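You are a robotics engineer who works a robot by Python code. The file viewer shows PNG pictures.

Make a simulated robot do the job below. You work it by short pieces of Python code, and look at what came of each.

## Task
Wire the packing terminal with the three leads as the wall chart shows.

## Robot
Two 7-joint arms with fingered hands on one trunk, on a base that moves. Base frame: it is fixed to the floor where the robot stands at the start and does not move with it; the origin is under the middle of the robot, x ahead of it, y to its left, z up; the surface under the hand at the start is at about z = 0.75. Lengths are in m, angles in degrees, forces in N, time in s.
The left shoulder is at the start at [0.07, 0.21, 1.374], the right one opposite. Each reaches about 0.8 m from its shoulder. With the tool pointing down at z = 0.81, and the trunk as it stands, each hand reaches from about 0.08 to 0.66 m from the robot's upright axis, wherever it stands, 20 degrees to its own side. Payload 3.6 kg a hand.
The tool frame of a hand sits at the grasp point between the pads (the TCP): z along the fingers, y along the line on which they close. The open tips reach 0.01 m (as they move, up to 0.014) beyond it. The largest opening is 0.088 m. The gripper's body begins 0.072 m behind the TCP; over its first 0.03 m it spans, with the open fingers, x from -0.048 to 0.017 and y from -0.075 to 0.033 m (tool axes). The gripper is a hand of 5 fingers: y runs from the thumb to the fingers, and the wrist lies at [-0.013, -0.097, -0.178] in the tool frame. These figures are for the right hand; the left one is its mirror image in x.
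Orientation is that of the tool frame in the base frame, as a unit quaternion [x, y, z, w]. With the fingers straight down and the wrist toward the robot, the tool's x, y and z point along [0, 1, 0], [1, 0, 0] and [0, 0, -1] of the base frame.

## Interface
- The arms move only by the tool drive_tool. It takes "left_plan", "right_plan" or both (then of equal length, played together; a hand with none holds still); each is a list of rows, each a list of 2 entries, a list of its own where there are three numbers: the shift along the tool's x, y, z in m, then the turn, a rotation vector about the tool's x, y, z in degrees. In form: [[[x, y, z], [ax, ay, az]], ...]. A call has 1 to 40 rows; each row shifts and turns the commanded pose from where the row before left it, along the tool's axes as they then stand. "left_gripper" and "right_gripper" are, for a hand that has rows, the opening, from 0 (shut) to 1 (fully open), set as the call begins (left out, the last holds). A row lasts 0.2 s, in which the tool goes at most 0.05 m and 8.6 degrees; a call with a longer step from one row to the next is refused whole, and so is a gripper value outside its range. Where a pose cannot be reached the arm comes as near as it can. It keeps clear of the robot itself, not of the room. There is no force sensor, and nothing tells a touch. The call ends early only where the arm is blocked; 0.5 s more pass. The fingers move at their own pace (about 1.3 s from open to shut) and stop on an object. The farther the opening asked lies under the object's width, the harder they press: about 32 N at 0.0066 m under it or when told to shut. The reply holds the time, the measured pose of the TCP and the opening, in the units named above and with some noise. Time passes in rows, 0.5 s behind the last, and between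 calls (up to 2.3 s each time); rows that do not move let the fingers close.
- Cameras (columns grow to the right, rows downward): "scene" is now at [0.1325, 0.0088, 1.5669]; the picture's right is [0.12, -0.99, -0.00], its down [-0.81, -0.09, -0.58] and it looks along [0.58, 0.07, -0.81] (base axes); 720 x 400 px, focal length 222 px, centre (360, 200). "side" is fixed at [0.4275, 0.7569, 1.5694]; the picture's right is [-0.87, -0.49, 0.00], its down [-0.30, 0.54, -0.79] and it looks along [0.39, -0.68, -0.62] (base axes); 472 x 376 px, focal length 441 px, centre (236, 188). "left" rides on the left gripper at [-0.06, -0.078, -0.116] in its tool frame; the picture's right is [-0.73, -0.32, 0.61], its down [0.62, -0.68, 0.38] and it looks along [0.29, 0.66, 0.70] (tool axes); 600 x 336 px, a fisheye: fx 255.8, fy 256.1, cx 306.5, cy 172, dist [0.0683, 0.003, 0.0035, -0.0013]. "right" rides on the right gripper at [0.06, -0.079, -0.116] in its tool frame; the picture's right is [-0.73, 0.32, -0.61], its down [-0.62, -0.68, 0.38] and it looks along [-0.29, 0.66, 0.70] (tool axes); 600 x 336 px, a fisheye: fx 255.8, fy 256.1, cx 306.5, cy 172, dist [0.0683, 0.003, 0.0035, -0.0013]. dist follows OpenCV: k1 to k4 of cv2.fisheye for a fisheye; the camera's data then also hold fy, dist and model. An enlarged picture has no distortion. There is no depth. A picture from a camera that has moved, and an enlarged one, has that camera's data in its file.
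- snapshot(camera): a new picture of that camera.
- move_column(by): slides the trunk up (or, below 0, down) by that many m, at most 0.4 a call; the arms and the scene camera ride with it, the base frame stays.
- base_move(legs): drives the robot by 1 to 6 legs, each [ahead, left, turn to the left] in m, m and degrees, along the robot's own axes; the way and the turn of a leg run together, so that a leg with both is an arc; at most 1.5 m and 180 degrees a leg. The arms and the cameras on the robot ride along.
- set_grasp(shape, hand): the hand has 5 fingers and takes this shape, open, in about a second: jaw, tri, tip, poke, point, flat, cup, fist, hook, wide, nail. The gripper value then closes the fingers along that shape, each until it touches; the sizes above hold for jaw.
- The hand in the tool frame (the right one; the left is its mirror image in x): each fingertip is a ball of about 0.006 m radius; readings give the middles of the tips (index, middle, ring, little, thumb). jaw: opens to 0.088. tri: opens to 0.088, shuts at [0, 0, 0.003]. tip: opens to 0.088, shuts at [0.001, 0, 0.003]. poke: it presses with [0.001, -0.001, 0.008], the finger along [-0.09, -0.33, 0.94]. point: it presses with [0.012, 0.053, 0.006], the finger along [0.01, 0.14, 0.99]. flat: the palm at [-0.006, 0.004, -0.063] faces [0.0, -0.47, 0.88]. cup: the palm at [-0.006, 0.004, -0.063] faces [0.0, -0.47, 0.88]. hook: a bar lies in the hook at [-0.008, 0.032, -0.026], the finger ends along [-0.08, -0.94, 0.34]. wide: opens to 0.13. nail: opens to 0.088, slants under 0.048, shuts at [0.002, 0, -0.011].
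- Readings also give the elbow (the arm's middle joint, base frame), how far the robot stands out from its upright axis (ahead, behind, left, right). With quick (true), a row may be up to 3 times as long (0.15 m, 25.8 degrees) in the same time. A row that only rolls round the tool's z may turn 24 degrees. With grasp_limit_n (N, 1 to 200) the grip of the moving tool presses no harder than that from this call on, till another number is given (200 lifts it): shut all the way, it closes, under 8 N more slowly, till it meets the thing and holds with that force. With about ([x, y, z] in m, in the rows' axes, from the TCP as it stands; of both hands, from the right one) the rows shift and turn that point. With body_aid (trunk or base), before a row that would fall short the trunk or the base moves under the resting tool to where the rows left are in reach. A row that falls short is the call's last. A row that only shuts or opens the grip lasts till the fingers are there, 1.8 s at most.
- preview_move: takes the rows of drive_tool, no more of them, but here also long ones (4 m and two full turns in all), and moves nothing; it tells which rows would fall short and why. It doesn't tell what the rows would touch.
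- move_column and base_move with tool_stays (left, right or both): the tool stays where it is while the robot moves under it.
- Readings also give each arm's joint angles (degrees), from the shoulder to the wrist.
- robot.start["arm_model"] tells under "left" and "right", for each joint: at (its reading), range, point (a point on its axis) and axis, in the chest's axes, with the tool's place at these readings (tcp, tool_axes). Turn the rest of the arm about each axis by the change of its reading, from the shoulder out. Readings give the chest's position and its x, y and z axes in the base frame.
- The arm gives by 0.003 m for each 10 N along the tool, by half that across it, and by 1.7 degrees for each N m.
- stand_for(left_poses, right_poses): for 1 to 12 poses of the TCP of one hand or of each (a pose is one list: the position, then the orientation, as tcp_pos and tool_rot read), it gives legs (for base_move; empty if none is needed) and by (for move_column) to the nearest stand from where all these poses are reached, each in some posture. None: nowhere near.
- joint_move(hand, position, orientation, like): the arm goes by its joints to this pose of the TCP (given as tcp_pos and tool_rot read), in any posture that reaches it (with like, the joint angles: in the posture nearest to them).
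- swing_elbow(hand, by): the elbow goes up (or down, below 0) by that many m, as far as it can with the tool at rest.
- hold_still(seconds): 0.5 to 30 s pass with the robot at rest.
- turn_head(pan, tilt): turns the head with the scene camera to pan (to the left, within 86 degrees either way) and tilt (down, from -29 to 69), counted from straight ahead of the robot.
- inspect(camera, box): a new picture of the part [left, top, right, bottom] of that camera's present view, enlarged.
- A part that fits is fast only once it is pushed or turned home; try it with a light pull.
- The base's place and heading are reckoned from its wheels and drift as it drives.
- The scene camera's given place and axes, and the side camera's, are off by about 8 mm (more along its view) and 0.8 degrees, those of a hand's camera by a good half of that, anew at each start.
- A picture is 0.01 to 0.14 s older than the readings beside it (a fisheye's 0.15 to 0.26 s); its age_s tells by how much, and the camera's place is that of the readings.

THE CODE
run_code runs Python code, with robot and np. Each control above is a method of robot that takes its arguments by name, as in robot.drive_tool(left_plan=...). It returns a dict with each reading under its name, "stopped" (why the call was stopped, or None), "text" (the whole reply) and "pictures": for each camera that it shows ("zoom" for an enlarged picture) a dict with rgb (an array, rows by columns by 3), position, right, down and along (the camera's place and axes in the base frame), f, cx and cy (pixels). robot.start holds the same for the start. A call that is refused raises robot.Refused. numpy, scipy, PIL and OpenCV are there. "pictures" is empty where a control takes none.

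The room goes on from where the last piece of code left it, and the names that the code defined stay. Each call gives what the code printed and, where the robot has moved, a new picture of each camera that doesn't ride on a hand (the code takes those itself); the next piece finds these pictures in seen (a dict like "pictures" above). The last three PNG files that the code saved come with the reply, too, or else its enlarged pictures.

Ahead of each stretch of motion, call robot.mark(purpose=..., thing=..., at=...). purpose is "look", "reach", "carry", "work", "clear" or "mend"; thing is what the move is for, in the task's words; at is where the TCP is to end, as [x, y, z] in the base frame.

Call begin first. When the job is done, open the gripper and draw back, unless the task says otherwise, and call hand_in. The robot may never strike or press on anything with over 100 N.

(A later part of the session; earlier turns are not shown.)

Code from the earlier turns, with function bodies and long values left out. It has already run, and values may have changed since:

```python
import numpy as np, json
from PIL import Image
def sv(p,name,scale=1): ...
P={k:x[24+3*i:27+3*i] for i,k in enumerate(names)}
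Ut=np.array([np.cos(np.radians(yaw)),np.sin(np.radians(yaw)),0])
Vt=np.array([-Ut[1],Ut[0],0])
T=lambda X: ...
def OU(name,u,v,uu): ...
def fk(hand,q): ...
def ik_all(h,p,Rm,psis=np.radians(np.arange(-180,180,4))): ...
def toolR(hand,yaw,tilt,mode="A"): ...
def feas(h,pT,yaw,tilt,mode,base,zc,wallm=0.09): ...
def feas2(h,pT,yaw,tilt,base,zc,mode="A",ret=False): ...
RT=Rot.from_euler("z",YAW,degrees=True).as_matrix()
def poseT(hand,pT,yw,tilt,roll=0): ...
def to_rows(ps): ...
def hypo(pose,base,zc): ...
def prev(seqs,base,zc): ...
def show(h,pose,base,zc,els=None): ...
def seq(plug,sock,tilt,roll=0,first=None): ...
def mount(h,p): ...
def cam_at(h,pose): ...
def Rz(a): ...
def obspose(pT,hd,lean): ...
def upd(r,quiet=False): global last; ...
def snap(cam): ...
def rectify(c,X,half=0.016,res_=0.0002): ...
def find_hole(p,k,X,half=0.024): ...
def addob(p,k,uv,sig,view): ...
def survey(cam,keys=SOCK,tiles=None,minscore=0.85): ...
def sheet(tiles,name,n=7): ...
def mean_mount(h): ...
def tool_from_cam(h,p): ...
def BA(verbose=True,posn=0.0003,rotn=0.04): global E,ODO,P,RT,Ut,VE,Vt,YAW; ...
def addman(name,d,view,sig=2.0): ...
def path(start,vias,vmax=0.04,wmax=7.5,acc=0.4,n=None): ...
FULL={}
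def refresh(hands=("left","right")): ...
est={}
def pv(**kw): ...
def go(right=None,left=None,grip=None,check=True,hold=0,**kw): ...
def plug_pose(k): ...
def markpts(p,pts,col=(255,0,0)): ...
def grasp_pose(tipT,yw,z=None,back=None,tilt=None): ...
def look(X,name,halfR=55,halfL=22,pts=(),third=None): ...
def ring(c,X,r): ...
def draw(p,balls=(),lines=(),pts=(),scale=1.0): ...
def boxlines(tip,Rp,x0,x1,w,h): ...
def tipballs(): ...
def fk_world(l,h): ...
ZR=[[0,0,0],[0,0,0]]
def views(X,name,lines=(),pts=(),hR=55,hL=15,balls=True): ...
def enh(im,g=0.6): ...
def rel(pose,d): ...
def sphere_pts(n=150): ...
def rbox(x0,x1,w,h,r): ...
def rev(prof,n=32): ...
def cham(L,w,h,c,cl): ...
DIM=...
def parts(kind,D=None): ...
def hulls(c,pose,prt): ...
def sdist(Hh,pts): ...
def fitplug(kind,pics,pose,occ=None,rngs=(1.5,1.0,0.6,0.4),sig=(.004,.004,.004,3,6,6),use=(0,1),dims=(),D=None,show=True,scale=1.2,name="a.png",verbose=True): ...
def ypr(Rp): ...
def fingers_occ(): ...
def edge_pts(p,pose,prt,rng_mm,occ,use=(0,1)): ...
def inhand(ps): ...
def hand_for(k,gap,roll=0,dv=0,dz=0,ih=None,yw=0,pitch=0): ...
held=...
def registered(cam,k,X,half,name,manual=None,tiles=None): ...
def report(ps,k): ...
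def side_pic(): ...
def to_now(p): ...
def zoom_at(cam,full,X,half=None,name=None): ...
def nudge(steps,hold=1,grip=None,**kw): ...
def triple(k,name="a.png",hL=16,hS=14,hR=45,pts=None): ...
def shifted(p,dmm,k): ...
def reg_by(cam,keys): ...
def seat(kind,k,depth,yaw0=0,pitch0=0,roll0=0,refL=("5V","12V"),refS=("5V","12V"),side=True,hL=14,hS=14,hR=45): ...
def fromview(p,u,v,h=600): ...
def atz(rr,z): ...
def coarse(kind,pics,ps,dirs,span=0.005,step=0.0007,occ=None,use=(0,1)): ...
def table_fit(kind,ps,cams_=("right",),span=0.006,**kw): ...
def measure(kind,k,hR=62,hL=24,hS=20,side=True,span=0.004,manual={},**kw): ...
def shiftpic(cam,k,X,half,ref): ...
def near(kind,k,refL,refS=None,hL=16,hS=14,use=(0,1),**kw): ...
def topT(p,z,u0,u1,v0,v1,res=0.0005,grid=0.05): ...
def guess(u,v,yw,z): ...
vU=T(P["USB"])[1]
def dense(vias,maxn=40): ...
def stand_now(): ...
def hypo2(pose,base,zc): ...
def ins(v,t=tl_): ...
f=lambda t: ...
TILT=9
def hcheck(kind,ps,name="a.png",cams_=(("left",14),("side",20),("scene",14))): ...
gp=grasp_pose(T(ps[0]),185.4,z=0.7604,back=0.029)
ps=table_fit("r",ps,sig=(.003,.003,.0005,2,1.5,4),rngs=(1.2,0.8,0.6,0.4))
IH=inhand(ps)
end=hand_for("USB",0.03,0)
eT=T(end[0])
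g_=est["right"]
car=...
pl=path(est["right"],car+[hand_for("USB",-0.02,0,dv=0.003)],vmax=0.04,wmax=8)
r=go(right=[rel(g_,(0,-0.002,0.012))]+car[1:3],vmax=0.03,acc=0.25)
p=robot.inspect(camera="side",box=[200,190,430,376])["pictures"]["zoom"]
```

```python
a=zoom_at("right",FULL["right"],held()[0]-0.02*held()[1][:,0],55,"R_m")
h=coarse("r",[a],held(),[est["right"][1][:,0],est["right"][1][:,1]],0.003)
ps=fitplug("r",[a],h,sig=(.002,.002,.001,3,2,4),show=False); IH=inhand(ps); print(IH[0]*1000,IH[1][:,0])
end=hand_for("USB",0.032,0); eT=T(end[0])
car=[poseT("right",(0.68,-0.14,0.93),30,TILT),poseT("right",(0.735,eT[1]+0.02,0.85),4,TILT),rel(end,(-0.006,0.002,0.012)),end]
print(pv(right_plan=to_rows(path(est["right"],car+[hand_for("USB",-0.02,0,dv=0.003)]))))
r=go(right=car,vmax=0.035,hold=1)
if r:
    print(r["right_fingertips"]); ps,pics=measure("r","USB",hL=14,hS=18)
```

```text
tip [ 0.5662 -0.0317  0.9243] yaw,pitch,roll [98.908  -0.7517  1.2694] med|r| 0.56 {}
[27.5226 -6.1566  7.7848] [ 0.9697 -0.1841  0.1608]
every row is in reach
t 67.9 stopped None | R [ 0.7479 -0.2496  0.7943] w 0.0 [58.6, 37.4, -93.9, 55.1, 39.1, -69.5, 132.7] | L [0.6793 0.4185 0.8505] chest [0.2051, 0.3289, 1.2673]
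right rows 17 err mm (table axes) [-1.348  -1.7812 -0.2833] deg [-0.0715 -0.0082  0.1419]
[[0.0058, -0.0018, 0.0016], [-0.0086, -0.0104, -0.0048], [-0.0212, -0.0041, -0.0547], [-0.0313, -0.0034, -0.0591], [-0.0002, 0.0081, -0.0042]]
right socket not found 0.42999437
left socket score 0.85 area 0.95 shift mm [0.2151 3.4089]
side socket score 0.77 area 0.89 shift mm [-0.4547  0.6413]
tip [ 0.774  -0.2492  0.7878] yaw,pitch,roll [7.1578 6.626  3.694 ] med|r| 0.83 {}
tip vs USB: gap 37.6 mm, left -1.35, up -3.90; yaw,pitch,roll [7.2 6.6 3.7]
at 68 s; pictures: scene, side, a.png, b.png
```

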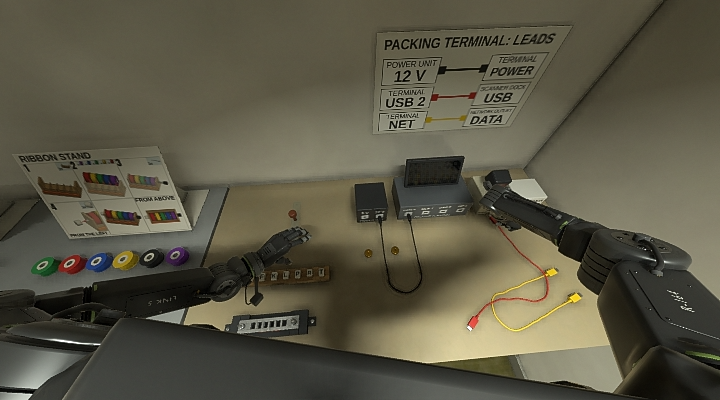

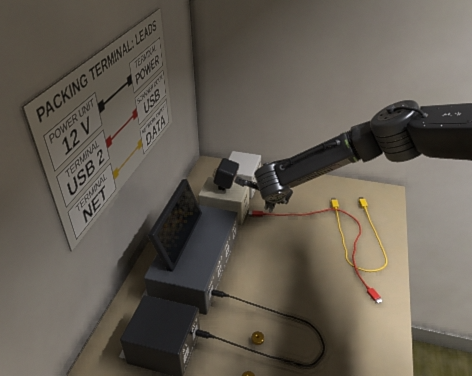

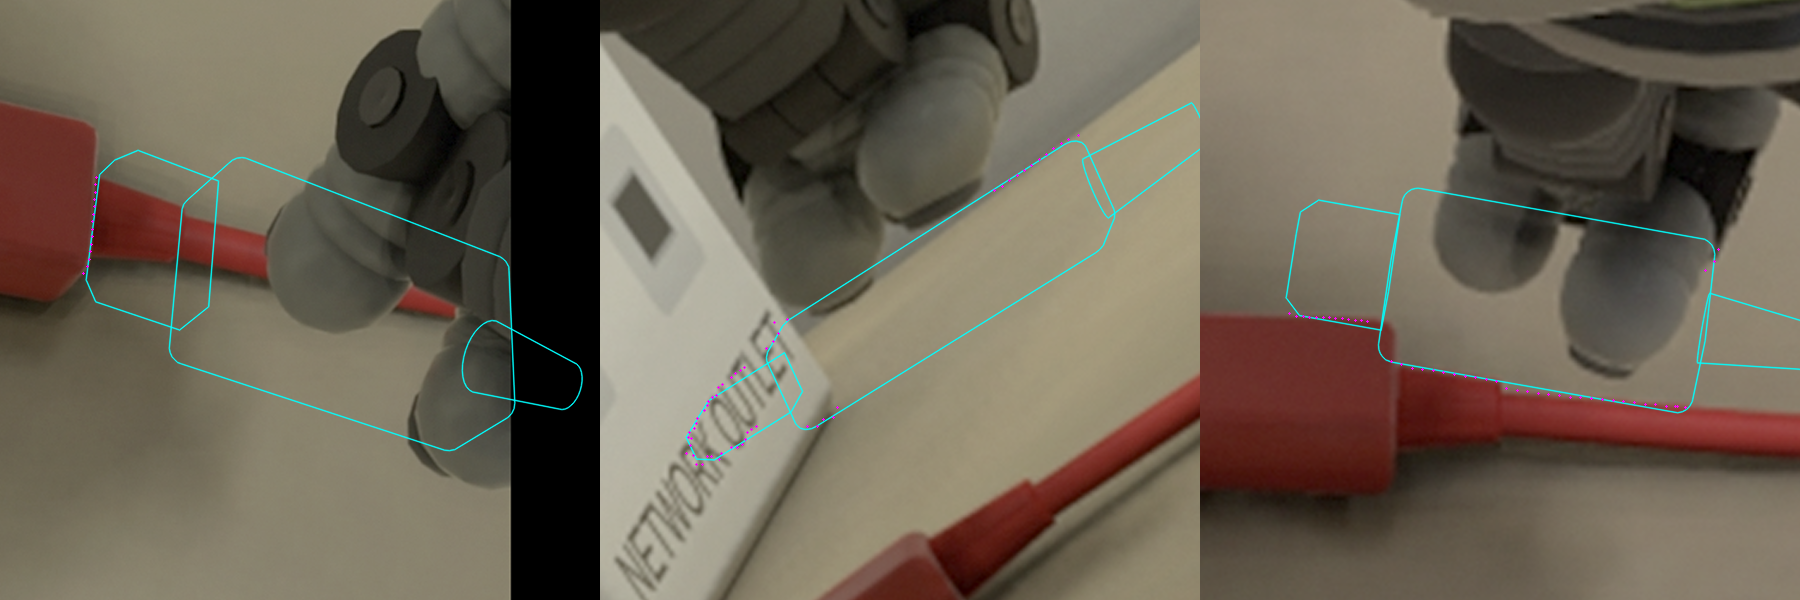

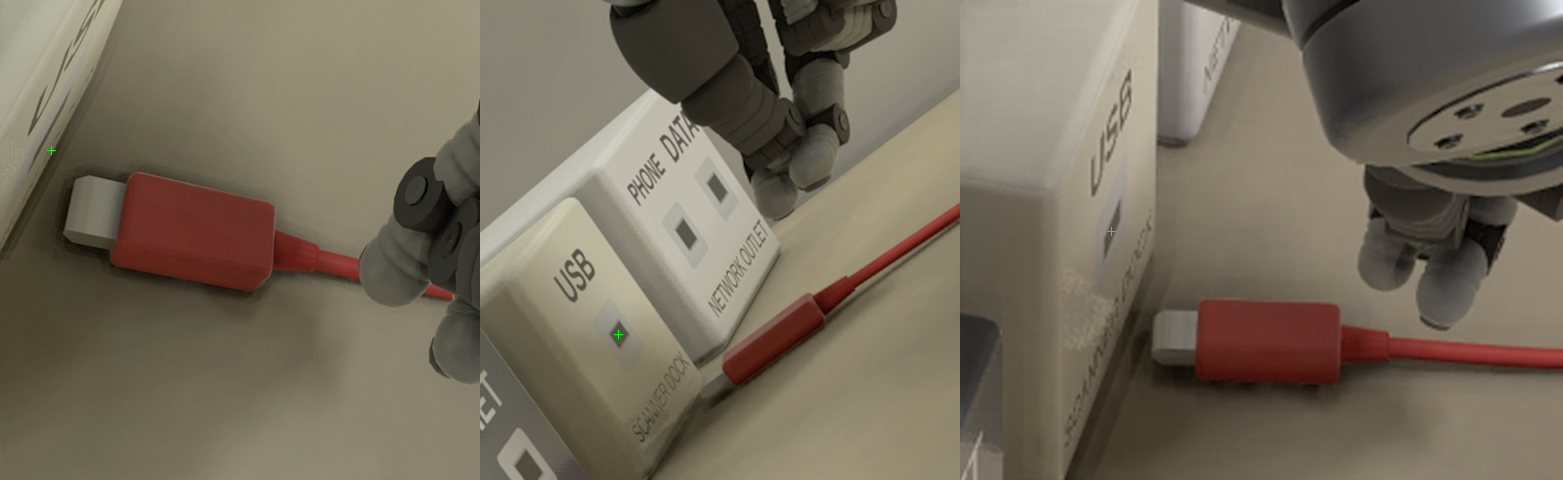

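```python
FULL["scene"]=snap("scene")
qa,qb,qs=pics
tp=atz(fromview(qs,1152-960,338,480),0.7556); bt=atz(fromview(qs,1388-960,346,480),0.7556); d=T(tp-bt); yw=np.degrees(np.arctan2(d[1],d[0])); print(T(tp),yw)
g_=(tp,RT@Rz(yw))
psL=fitplug("r",[qb,qs],coarse("r",[qb,qs],g_,[Ut,Vt,np.array([0,0,1.])],0.003,0.001),sig=(.003,.003,.003,2,2,4),dims=("bh",),name="b.png")
a=zoom_at("right",FULL["right"],tp-0.02*g_[1][:,0],50,"R_m")
psR=fitplug("r",[a],coarse("r",[a],(np.r_[psL[0][:2],0.7556],psL[1]),[Ut,Vt],0.005),sig=(.003,.003,.0003,1,1,4))
TILT=5
def grasp_pose(tipT,yw,z,back,tilt=None,roll=0):
    n_=np.array([np.cos(np.radians(yw)),np.sin(np.radians(yw)),0]); g=tipT-back*n_
    return poseT("right",(g[0],g[1],z),yw,tilt if tilt is not None else TILT,roll)
gp=grasp_pose(T(psR[0]),ypr(psR[1])[0],0.7590,0.0275,roll=-2)
ft=np.array([[0.0073,0.0214,0.0047],[-0.0077,0.0218,0.0034],[0.0002,-0.0233,0.0021]]); print("ball heights",(gp[0]+ft@gp[1].T)[:,2],T(gp[0]))
print(pv(right_plan=to_rows(path(est["right"],[rel(gp,(0,0,0.02)),gp,rel(gp,(-0.005,0,0.02)),poseT("right",(0.76,vU,0.797),-5,TILT,-2),poseT("right",(0.803,vU,0.797),-5,TILT,-2)],vmax=0.015))))
```

```text
[ 0.8053 -0.2582  0.7556] 12.063975787940365
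tip [ 0.805  -0.2576  0.7566] yaw,pitch,roll [12.3113  0.8281 -0.9796] med|r| 0.51 {'bh': np.float64(10.38)}
tip [ 0.8066 -0.2596  0.7573] yaw,pitch,roll [12.1893  1.5008  0.3145] med|r| 0.32 {}
ball heights [0.7557 0.7557 0.7561] [ 0.7797 -0.2654  0.759 ]
every row is in reach
at 68 s; pictures: scene, side, b.png, a.png
```

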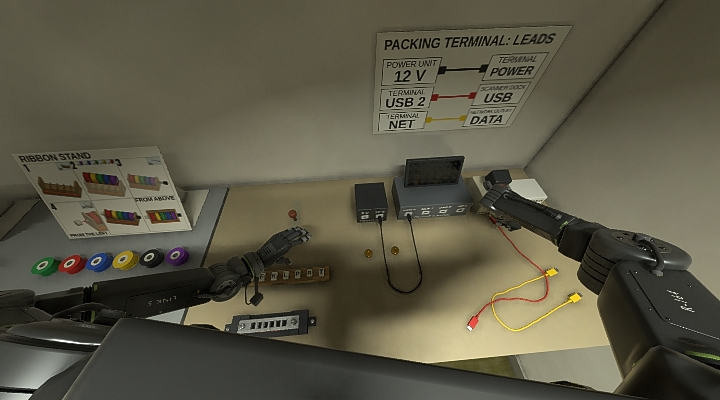

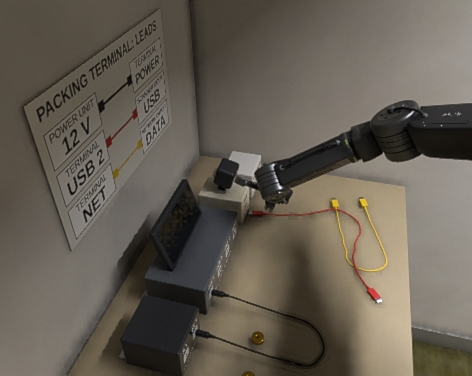

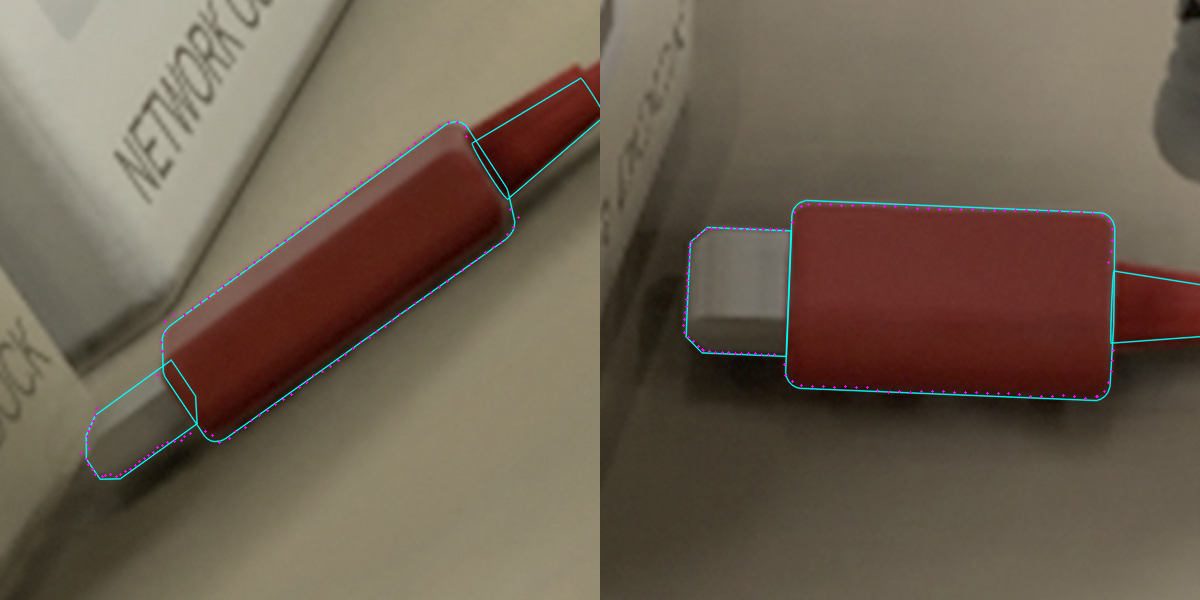

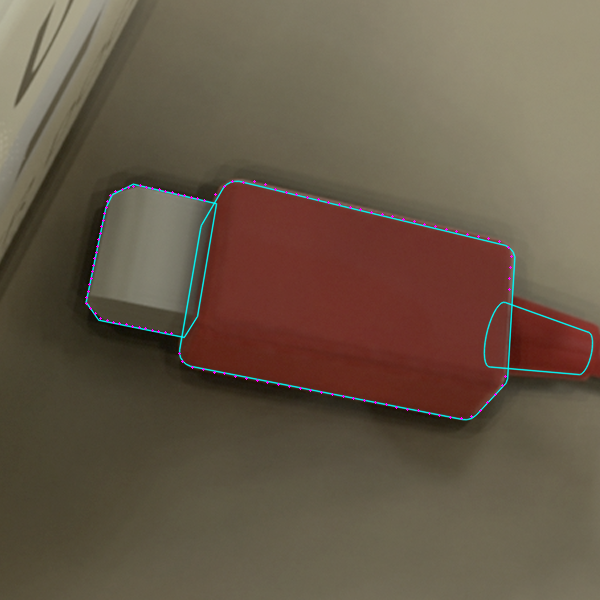

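```python
DIM["r"]["bh"]=9.4
gp=grasp_pose(T(psR[0]),12.2,0.7595,0.027,roll=-2)
robot.mark(purpose="mend",thing="red lead's first plug, slipped to the table",at=gp[0].tolist())
r=go(right=[rel(gp,(-0.004,0.002,0.028)),rel(gp,(0,0,0.014))],grip=0.36,vmax=0.012,hold=1)
print(r["right_fingertips"])
psR=table_fit("r",psR,sig=(.003,.003,.0002,0.5,0.5,4),rngs=(1.2,0.8,0.6,0.4)); hcheck("r",psR,name="b.png",cams_=(("left",9),("side",16)))
```

```text
t 69.8 stopped None | R [ 0.7792 -0.2645  0.7745] w 0.0317 [58.5, 32.1, -97.8, 40.0, 40.9, -50.4, 109.4] | L [0.6793 0.4185 0.8505] chest [0.2053, 0.329, 1.2675]
right rows 7 err mm (table axes) [-0.4684 -0.0148  1.094 ] deg [ 0.0329  0.1665 -0.5156]
[[0.0065, 0.0224, 0.0022], [-0.0063, 0.0221, 0.0032], [-0.0206, -0.0065, -0.0472], [-0.0303, -0.0066, -0.0513], [0.0005, -0.0219, 0.0028]]
tip [ 0.807  -0.2578  0.7573] yaw,pitch,roll [13.9687  3.0735  0.1142] med|r| 0.89 {}
at 70 s; pictures: scene, side, a.png, b.png
```

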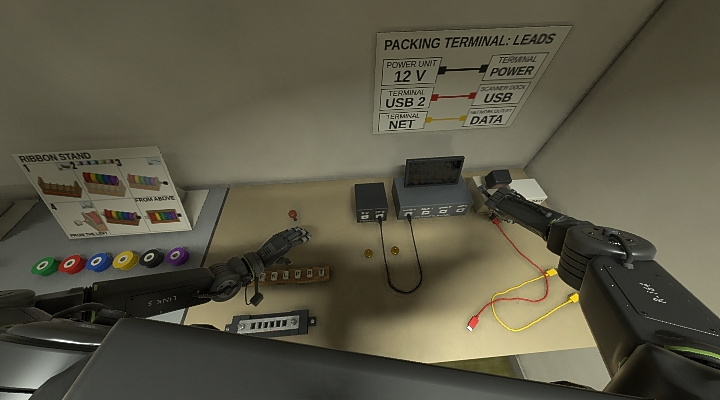

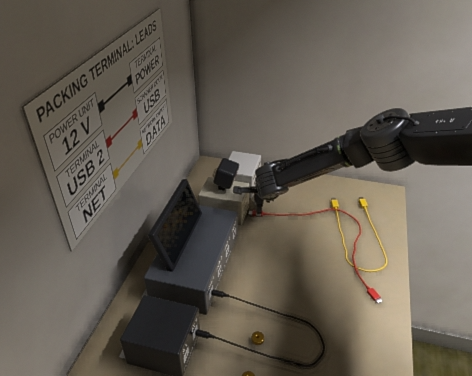

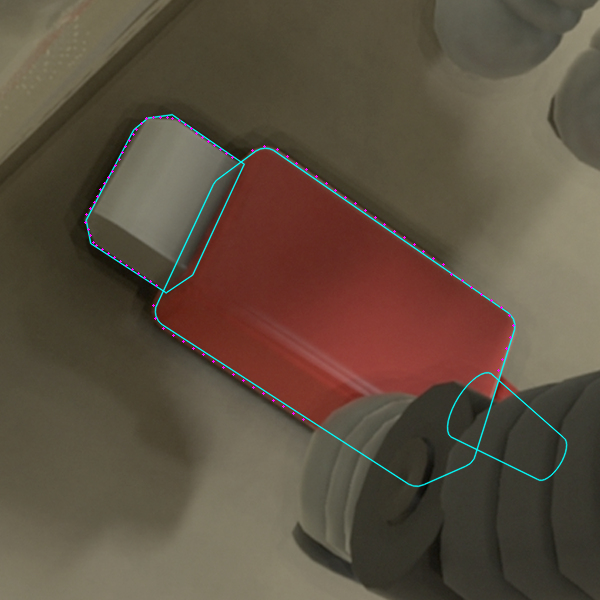

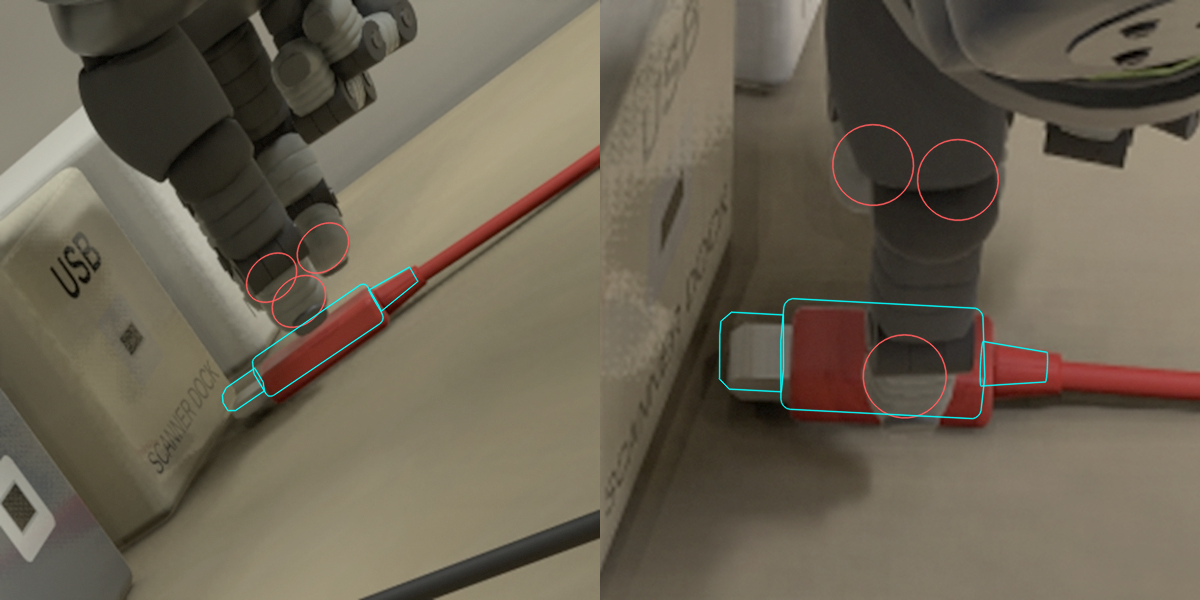

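```python
gp=grasp_pose(T(psR[0]),12.8,0.7585,0.0275,roll=-1.5)
robot.mark(purpose="mend",thing="red lead's first plug, slipped to the table",at=gp[0].tolist())
r=go(right=[gp],vmax=0.008,hold=1); print(r["right_fingertips"])
FULL["side"]=to_now(snap("side")); hcheck("r",psR,name="b.png",cams_=(("left",8),("right",55)))
```

```text
t 71.1 stopped None | R [ 0.7807 -0.2636  0.7601] w 0.0326 [56.6, 28.6, -96.7, 32.6, 42.5, -46.2, 105.8] | L [0.6792 0.4192 0.8504] chest [0.2039, 0.3297, 1.2661]
right rows 4 err mm (table axes) [-0.8618  0.1925  0.7346] deg [ 0.2582  0.1828 -0.0703]
[[0.0065, 0.0224, 0.0022], [-0.0063, 0.0221, 0.0032], [-0.0206, -0.0065, -0.0472], [-0.0303, -0.0066, -0.0513], [0.0002, -0.0219, 0.0023]]
at 71 s; pictures: scene, side, b.png
```

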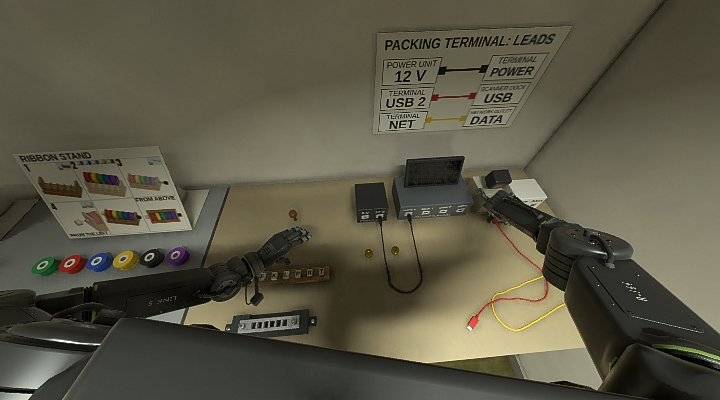

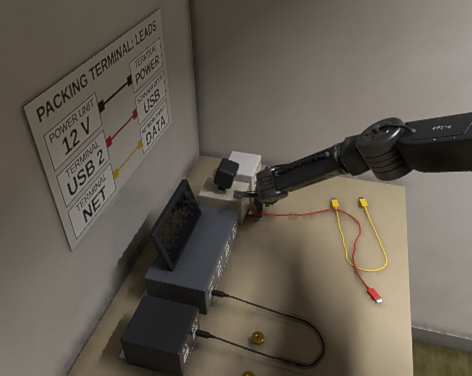

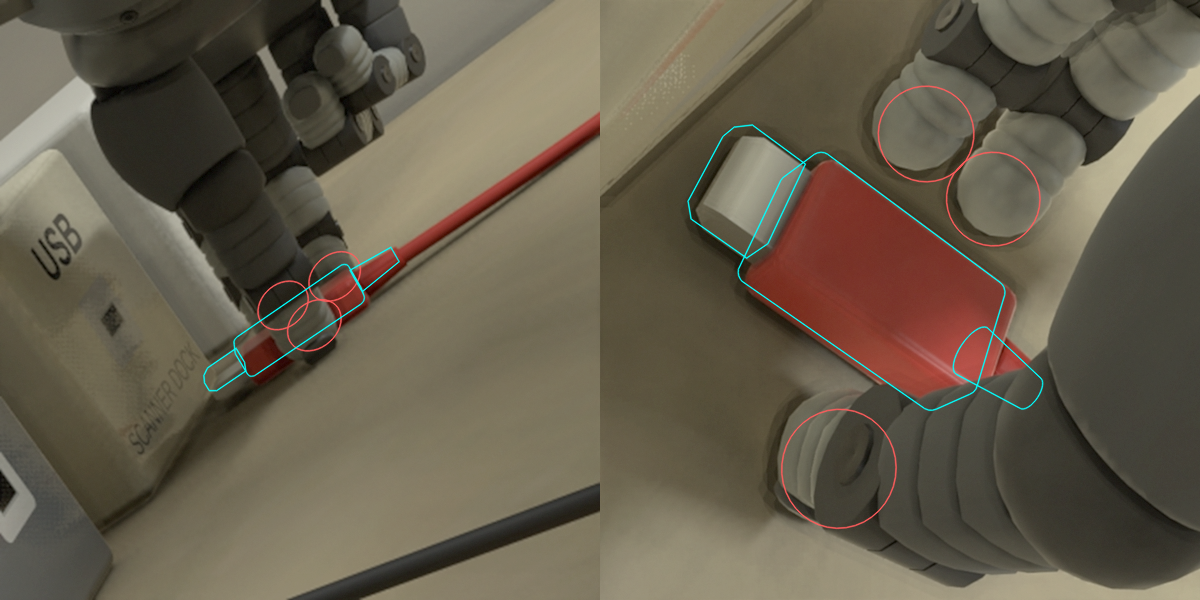

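```python
r=upd(robot.drive_tool(right_plan=[ZR],right_gripper=0.0,grasp_limit_n=10)); refresh(); print(r["right_fingertips"])
ps=table_fit("r",psR,sig=(.003,.003,.0005,2,1.5,4),rngs=(1.2,0.8,0.6,0.4)); IH=inhand(ps); print(IH[0]*1000,IH[1][:,0])
hcheck("r",ps,name="b.png",cams_=(("left",8),("side",14)))
```

```text
t 71.9 stopped None | R [ 0.7797 -0.2635  0.7606] w 0.0216 [56.6, 28.6, -96.7, 32.7, 42.6, -46.2, 105.8] | L [0.6796 0.4196 0.8504] chest [0.2035, 0.3301, 1.2661]
[[0.0074, 0.0123, 0.0031], [-0.0068, 0.0155, 0.0029], [-0.0206, -0.0065, -0.0472], [-0.0303, -0.0066, -0.0513], [-0.0001, -0.0209, 0.0026]]
tip [ 0.806  -0.2536  0.7577] yaw,pitch,roll [16.8847  1.4669 -1.8903] med|r| 0.6 {}
[26.0376 -3.3795  5.2943] [ 0.9955 -0.0725  0.0614]
at 72 s; pictures: scene, side, a.png, b.png
```

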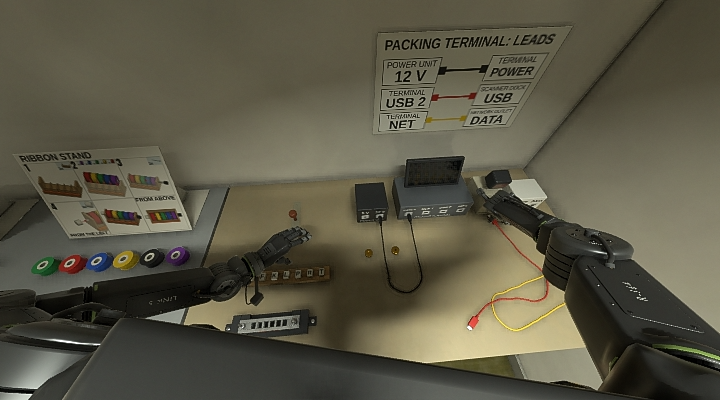

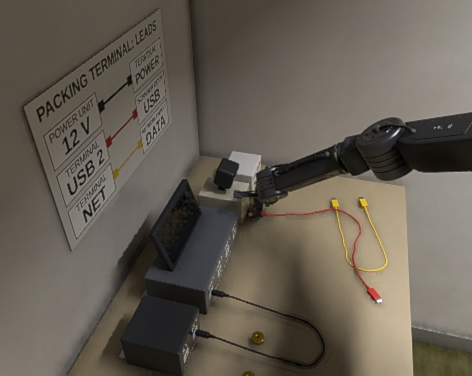

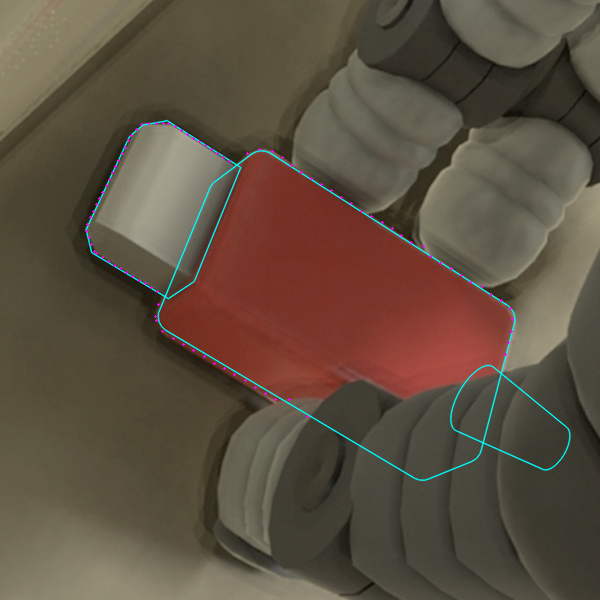

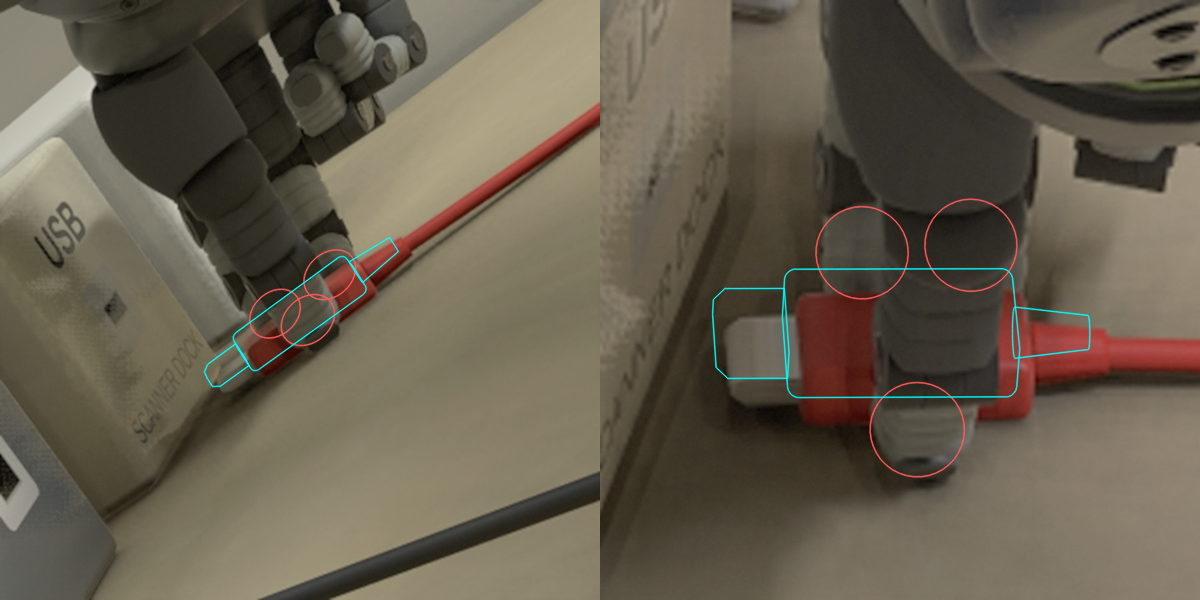

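```python
r=nudge([(0,0,1.2)],hold=2)
ps=table_fit("r",ps,sig=(.003,.003,.0005,2,1.5,4),rngs=(1.2,0.8,0.6,0.4)); IH=inhand(ps); print(IH[0]*1000,IH[1][:,0])
hcheck("r",ps,name="b.png",cams_=(("left",8),("side",14)))
```

```text
t 73.5 stopped None | R [ 0.7802 -0.2632  0.7609] w 0.0077 [56.7, 28.8, -96.8, 33.0, 42.4, -46.3, 106.0] | L [0.6797 0.4193 0.8505] chest [0.204, 0.3297, 1.266]
asked [0.  0.  1.2] moved [ 0.1401 -1.707   0.1852] [[0.0078, 0.0066, 0.004], [-0.008, 0.0085, 0.0026]] [0.0004, -0.016, 0.0031]
tip [ 0.8053 -0.253   0.7576] yaw,pitch,roll [18.988   1.6917 -1.2953] med|r| 0.46 {}
[25.691  -5.8265  5.5705] [ 0.9926 -0.1074  0.0563]
at 74 s; pictures: scene, side, a.png, b.png
```

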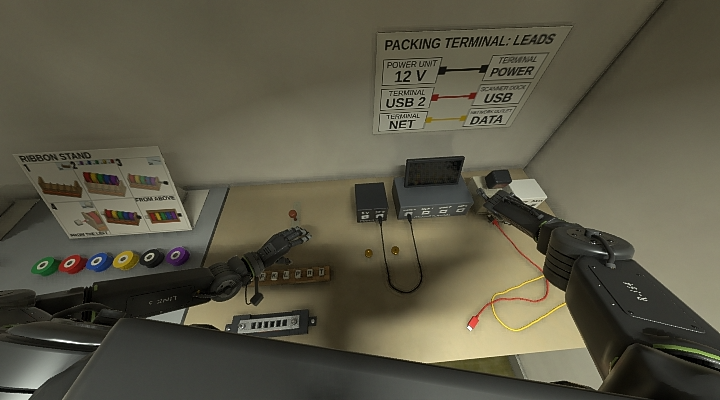

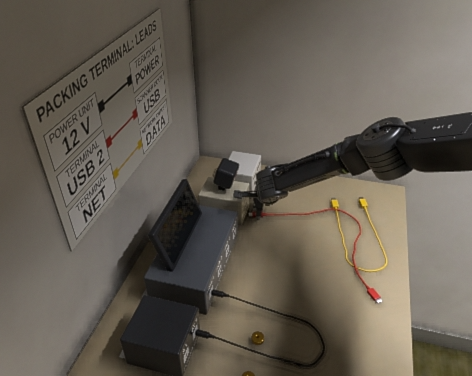

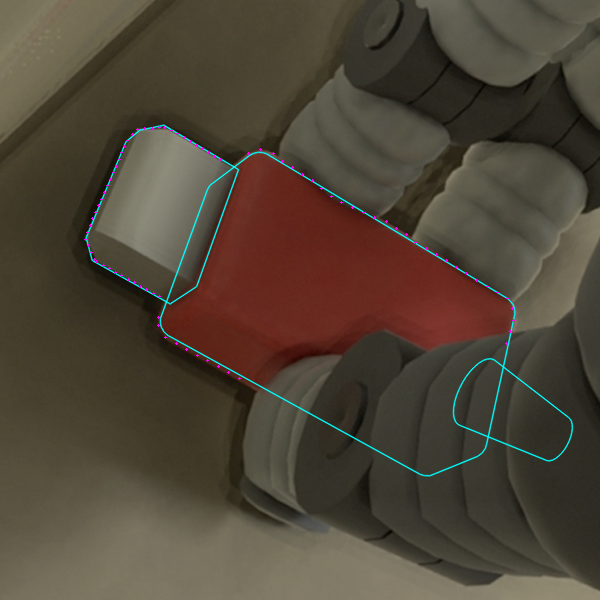

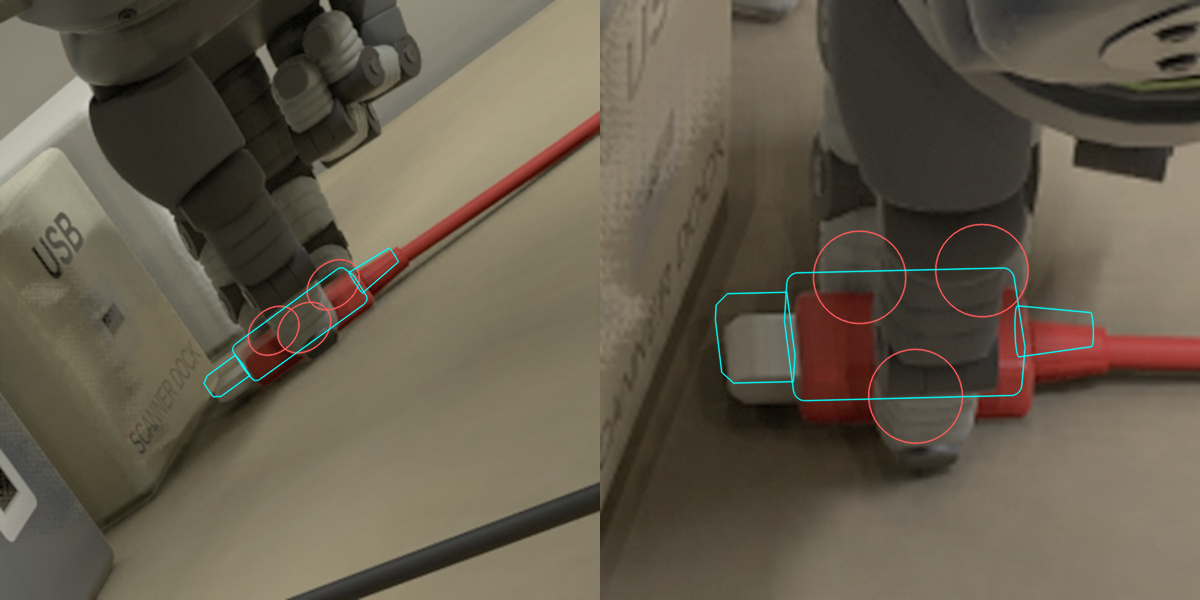

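```python
IH=(IH[0]+IH[1]@np.array([-0.0012,0.001,-0.001]),IH[1])   # what the fixed cameras show against the right one
end=hand_for("USB",0.008,0); print(T(end[0]))
vias=[rel(est["right"],(-0.001,0,0.010)),end]
print(pv(right_plan=to_rows(path(est["right"],vias+[hand_for("USB",-0.019,0,dv=0.003)],vmax=0.012))))
robot.mark(purpose="carry",thing="red lead's first plug to the scanner dock's USB socket",at=end[0].tolist())
r=go(right=vias,vmax=0.01,wmax=5,hold=1)
def measure(kind,k,hR=55,hL=12,hS=15,side=True,span=0.003,manual={},refL=None,refS=None,**kw):
    FULL["side"]=to_now(snap("side"))
    h=held(); mid=(h[0]-0.04*h[1][:,0]+P[k])/2; tl=[]
    pics=[shiftpic("left",k,mid,hL,refL) if refL else registered("left",k,mid,hL,"L_m",tiles=tl,manual=manual.get("left"))]
    if side: pics.append(shiftpic("side",k,mid,hS,refS) if refS else registered("side",k,mid,hS,"side_m",tiles=tl,manual=manual.get("side")))
    qa=zoom_at("right",FULL["right"],h[0]-0.02*h[1][:,0],hR,"R_m")
    hr=fitplug(kind,[qa],coarse(kind,[qa],h,[Ut,Vt],span),sig=(.003,.003,.0005,1,1,4),name="c.png",verbose=False); print("right cam alone:",end=" "); report(hr,k)
    h=coarse(kind,pics,hr,[Ut,Vt,np.array([0,0,1.])],span,0.001)
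    ps=fitplug(kind,pics,h,rngs=kw.pop("rngs",(1.3,1.0,0.6,0.4)),sig=kw.pop("sig",(.004,.004,.004,2,3,1.5)),**kw); report(ps,k)
    Image.fromarray(np.hstack([enh(draw(q,pts=[P[k]],scale=560/q["rgb"].shape[0]),0.7) for q in pics])).save("b.png")
    return ps,pics,qa
if r:
    print(r["right_fingertips"]); ps,pics,qa=measure("r","USB",hL=10)
```

```text
[ 0.7784 -0.2518  0.7968]
right hand would fall short: row 7, 8 (row 7: the arm is stretched; short by 0.006 m and 0.0 degrees; the last pose is in reach with the trunk moved by -0.15 m; with body_aid the robot looks for a place from which the rows are in reach)
t 75.5 stopped None | R [ 0.777  -0.2508  0.7946] w 0.0068 [60.1, 27.2, -92.3, 35.2, 45.2, -65.2, 114.7] | L [0.68   0.4185 0.8519] chest [0.2055, 0.3289, 1.2671]
right rows 8 err mm (table axes) [-1.9527  0.7331 -1.9762] deg [-0.3548  0.0912  0.3244]
[[0.0078, 0.0066, 0.004], [-0.008, 0.0085, 0.0026], [-0.0208, -0.0052, -0.0537], [-0.0309, -0.0043, -0.0593], [0.0004, -0.016, 0.0031]]
left socket score 0.97 area 0.93 shift mm [1.2452 1.5737]
side socket score 0.80 area 0.94 shift mm [-0.28   -0.0093]
right cam alone: tip vs USB: gap 10.4 mm, left -0.13, up -1.62; yaw,pitch,roll [-0.4 -2.4 -0.4]
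tip [ 0.8022 -0.245   0.7903] yaw,pitch,roll [-0.7252 -1.9007 -0.1414] med|r| 0.44 {}
tip vs USB: gap 9.4 mm, left 2.80, up -1.34; yaw,pitch,roll [-0.7 -1.9 -0.1]
at 75 s; pictures: scene, side, c.png, a.png, b.png
```

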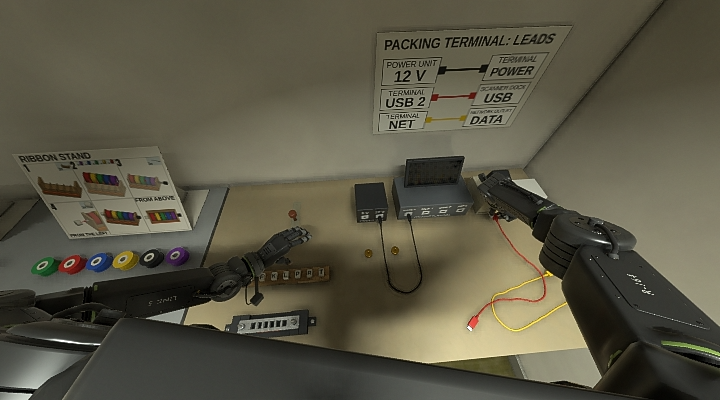

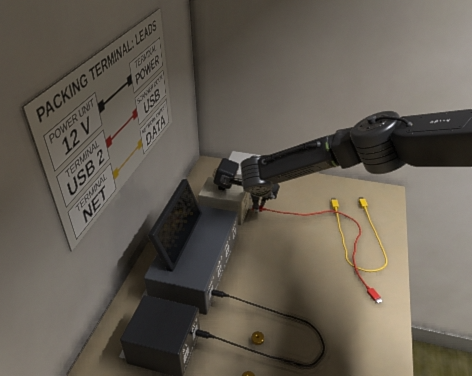

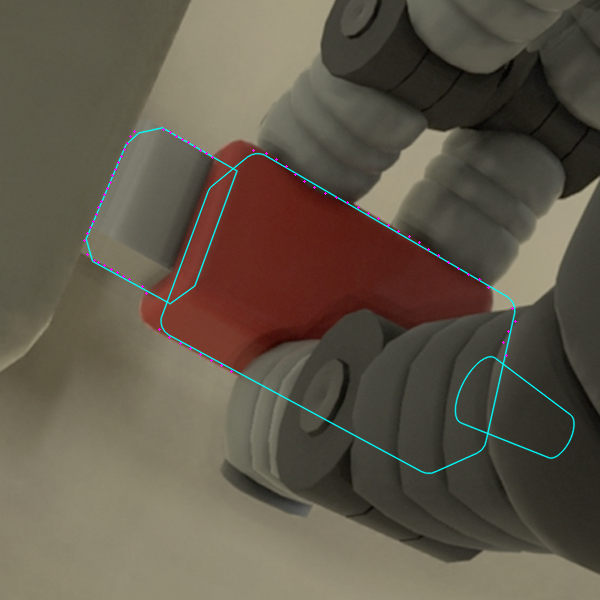

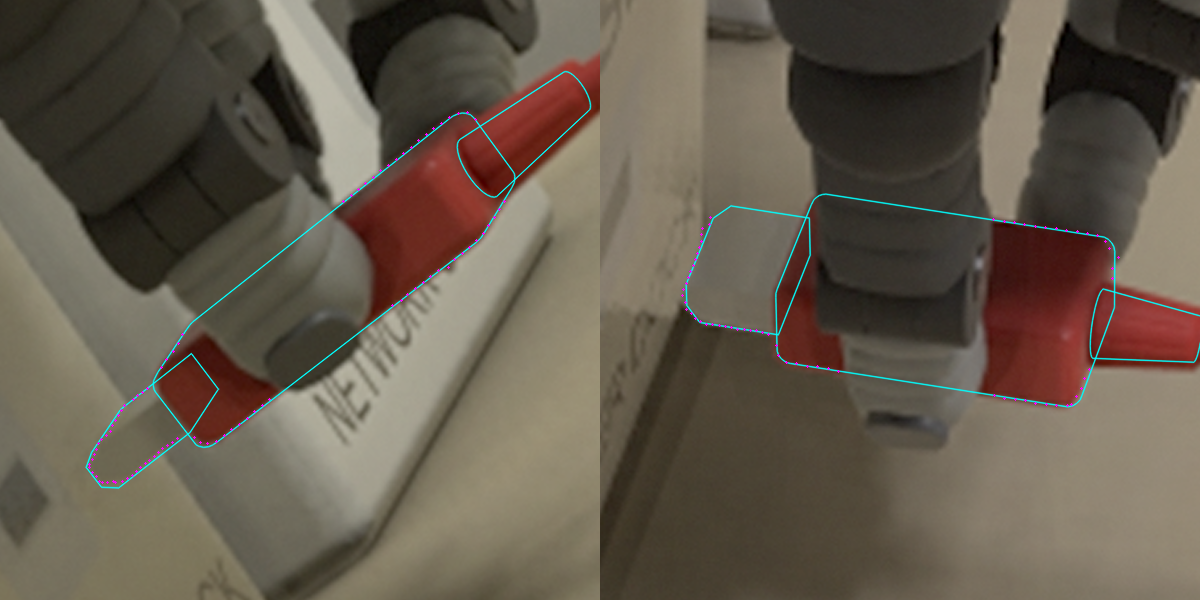

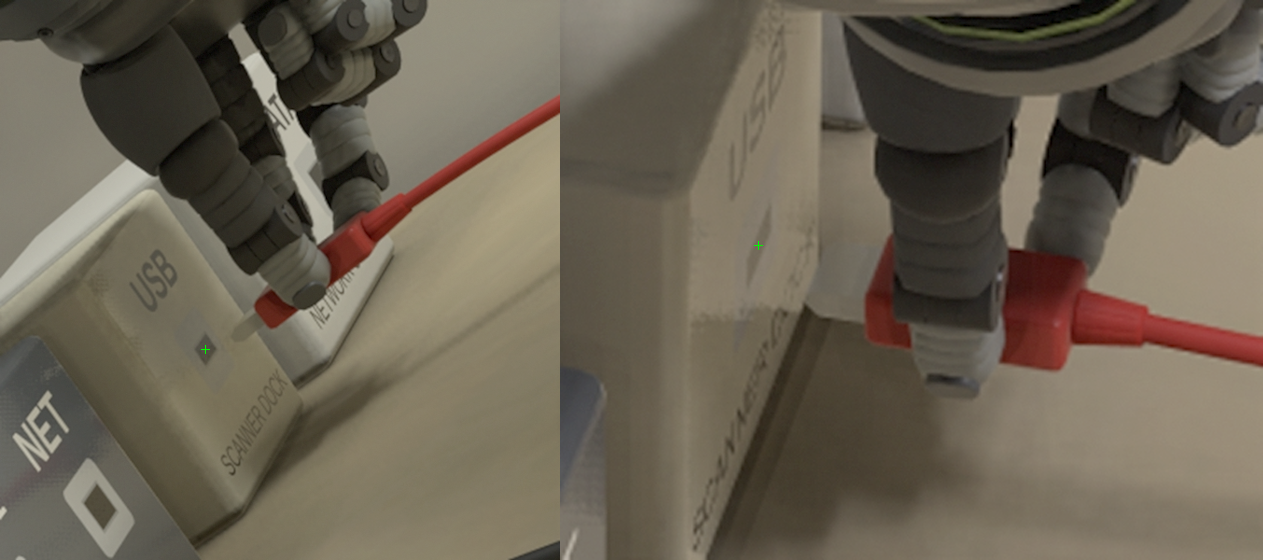

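```python
IH=inhand(ps)
r=upd(robot.move_column(by=-0.035,tool_stays="both")); refresh(); report(held(),"USB")
end=hand_for("USB",0.003,0)
print(pv(right_plan=to_rows(path(est["right"],[end,hand_for("USB",-0.019,0,dv=0.003)],vmax=0.008))))
r=go(right=[end],vmax=0.005,hold=1)
if r:
    print(r["right_fingertips"]); ps,pics,qa=measure("r","USB",hL=9,hS=13,refL=["NET","PHONE"])
```

```text
t 76.6 stopped None | R [ 0.7773 -0.2508  0.7951] w 0.0068 [64.8, 33.3, -96.0, 47.3, 47.2, -70.6, 117.9] | L [0.68   0.4189 0.8523] chest [0.2049, 0.3297, 1.2325]
tip vs USB: gap 9.2 mm, left 2.81, up -0.91; yaw,pitch,roll [-0.7 -1.9 -0.3]
every row is in reach
t 77.8 stopped None | R [ 0.783  -0.2545  0.7952] w 0.0073 [64.5, 33.4, -95.5, 46.7, 46.6, -68.3, 118.0] | L [0.68   0.4187 0.8519] chest [0.2049, 0.3299, 1.2327]
right rows 4 err mm (table axes) [ 0.1575  0.3552 -0.4124] deg [ 0.0628 -0.0595  0.0111]
[[0.0078, 0.0066, 0.004], [-0.008, 0.0085, 0.0026], [-0.0212, -0.0043, -0.0552], [-0.0312, -0.0056, -0.0592], [0.0004, -0.0168, 0.0023]]
side socket score 0.82 area 1.02 shift mm [-0.3129  0.0783]
right cam alone: tip vs USB: gap 1.2 mm, left -3.03, up -0.02; yaw,pitch,roll [-4.4 -4.4 -0.3]
tip [ 0.8085 -0.2487  0.7911] yaw,pitch,roll [-3.0051 -1.0319  0.2396] med|r| 0.44 {}
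tip vs USB: gap 3.1 mm, left -0.83, up -0.57; yaw,pitch,roll [-3.  -1.   0.2]
at 78 s; pictures: scene, side, c.png, a.png, b.png
```

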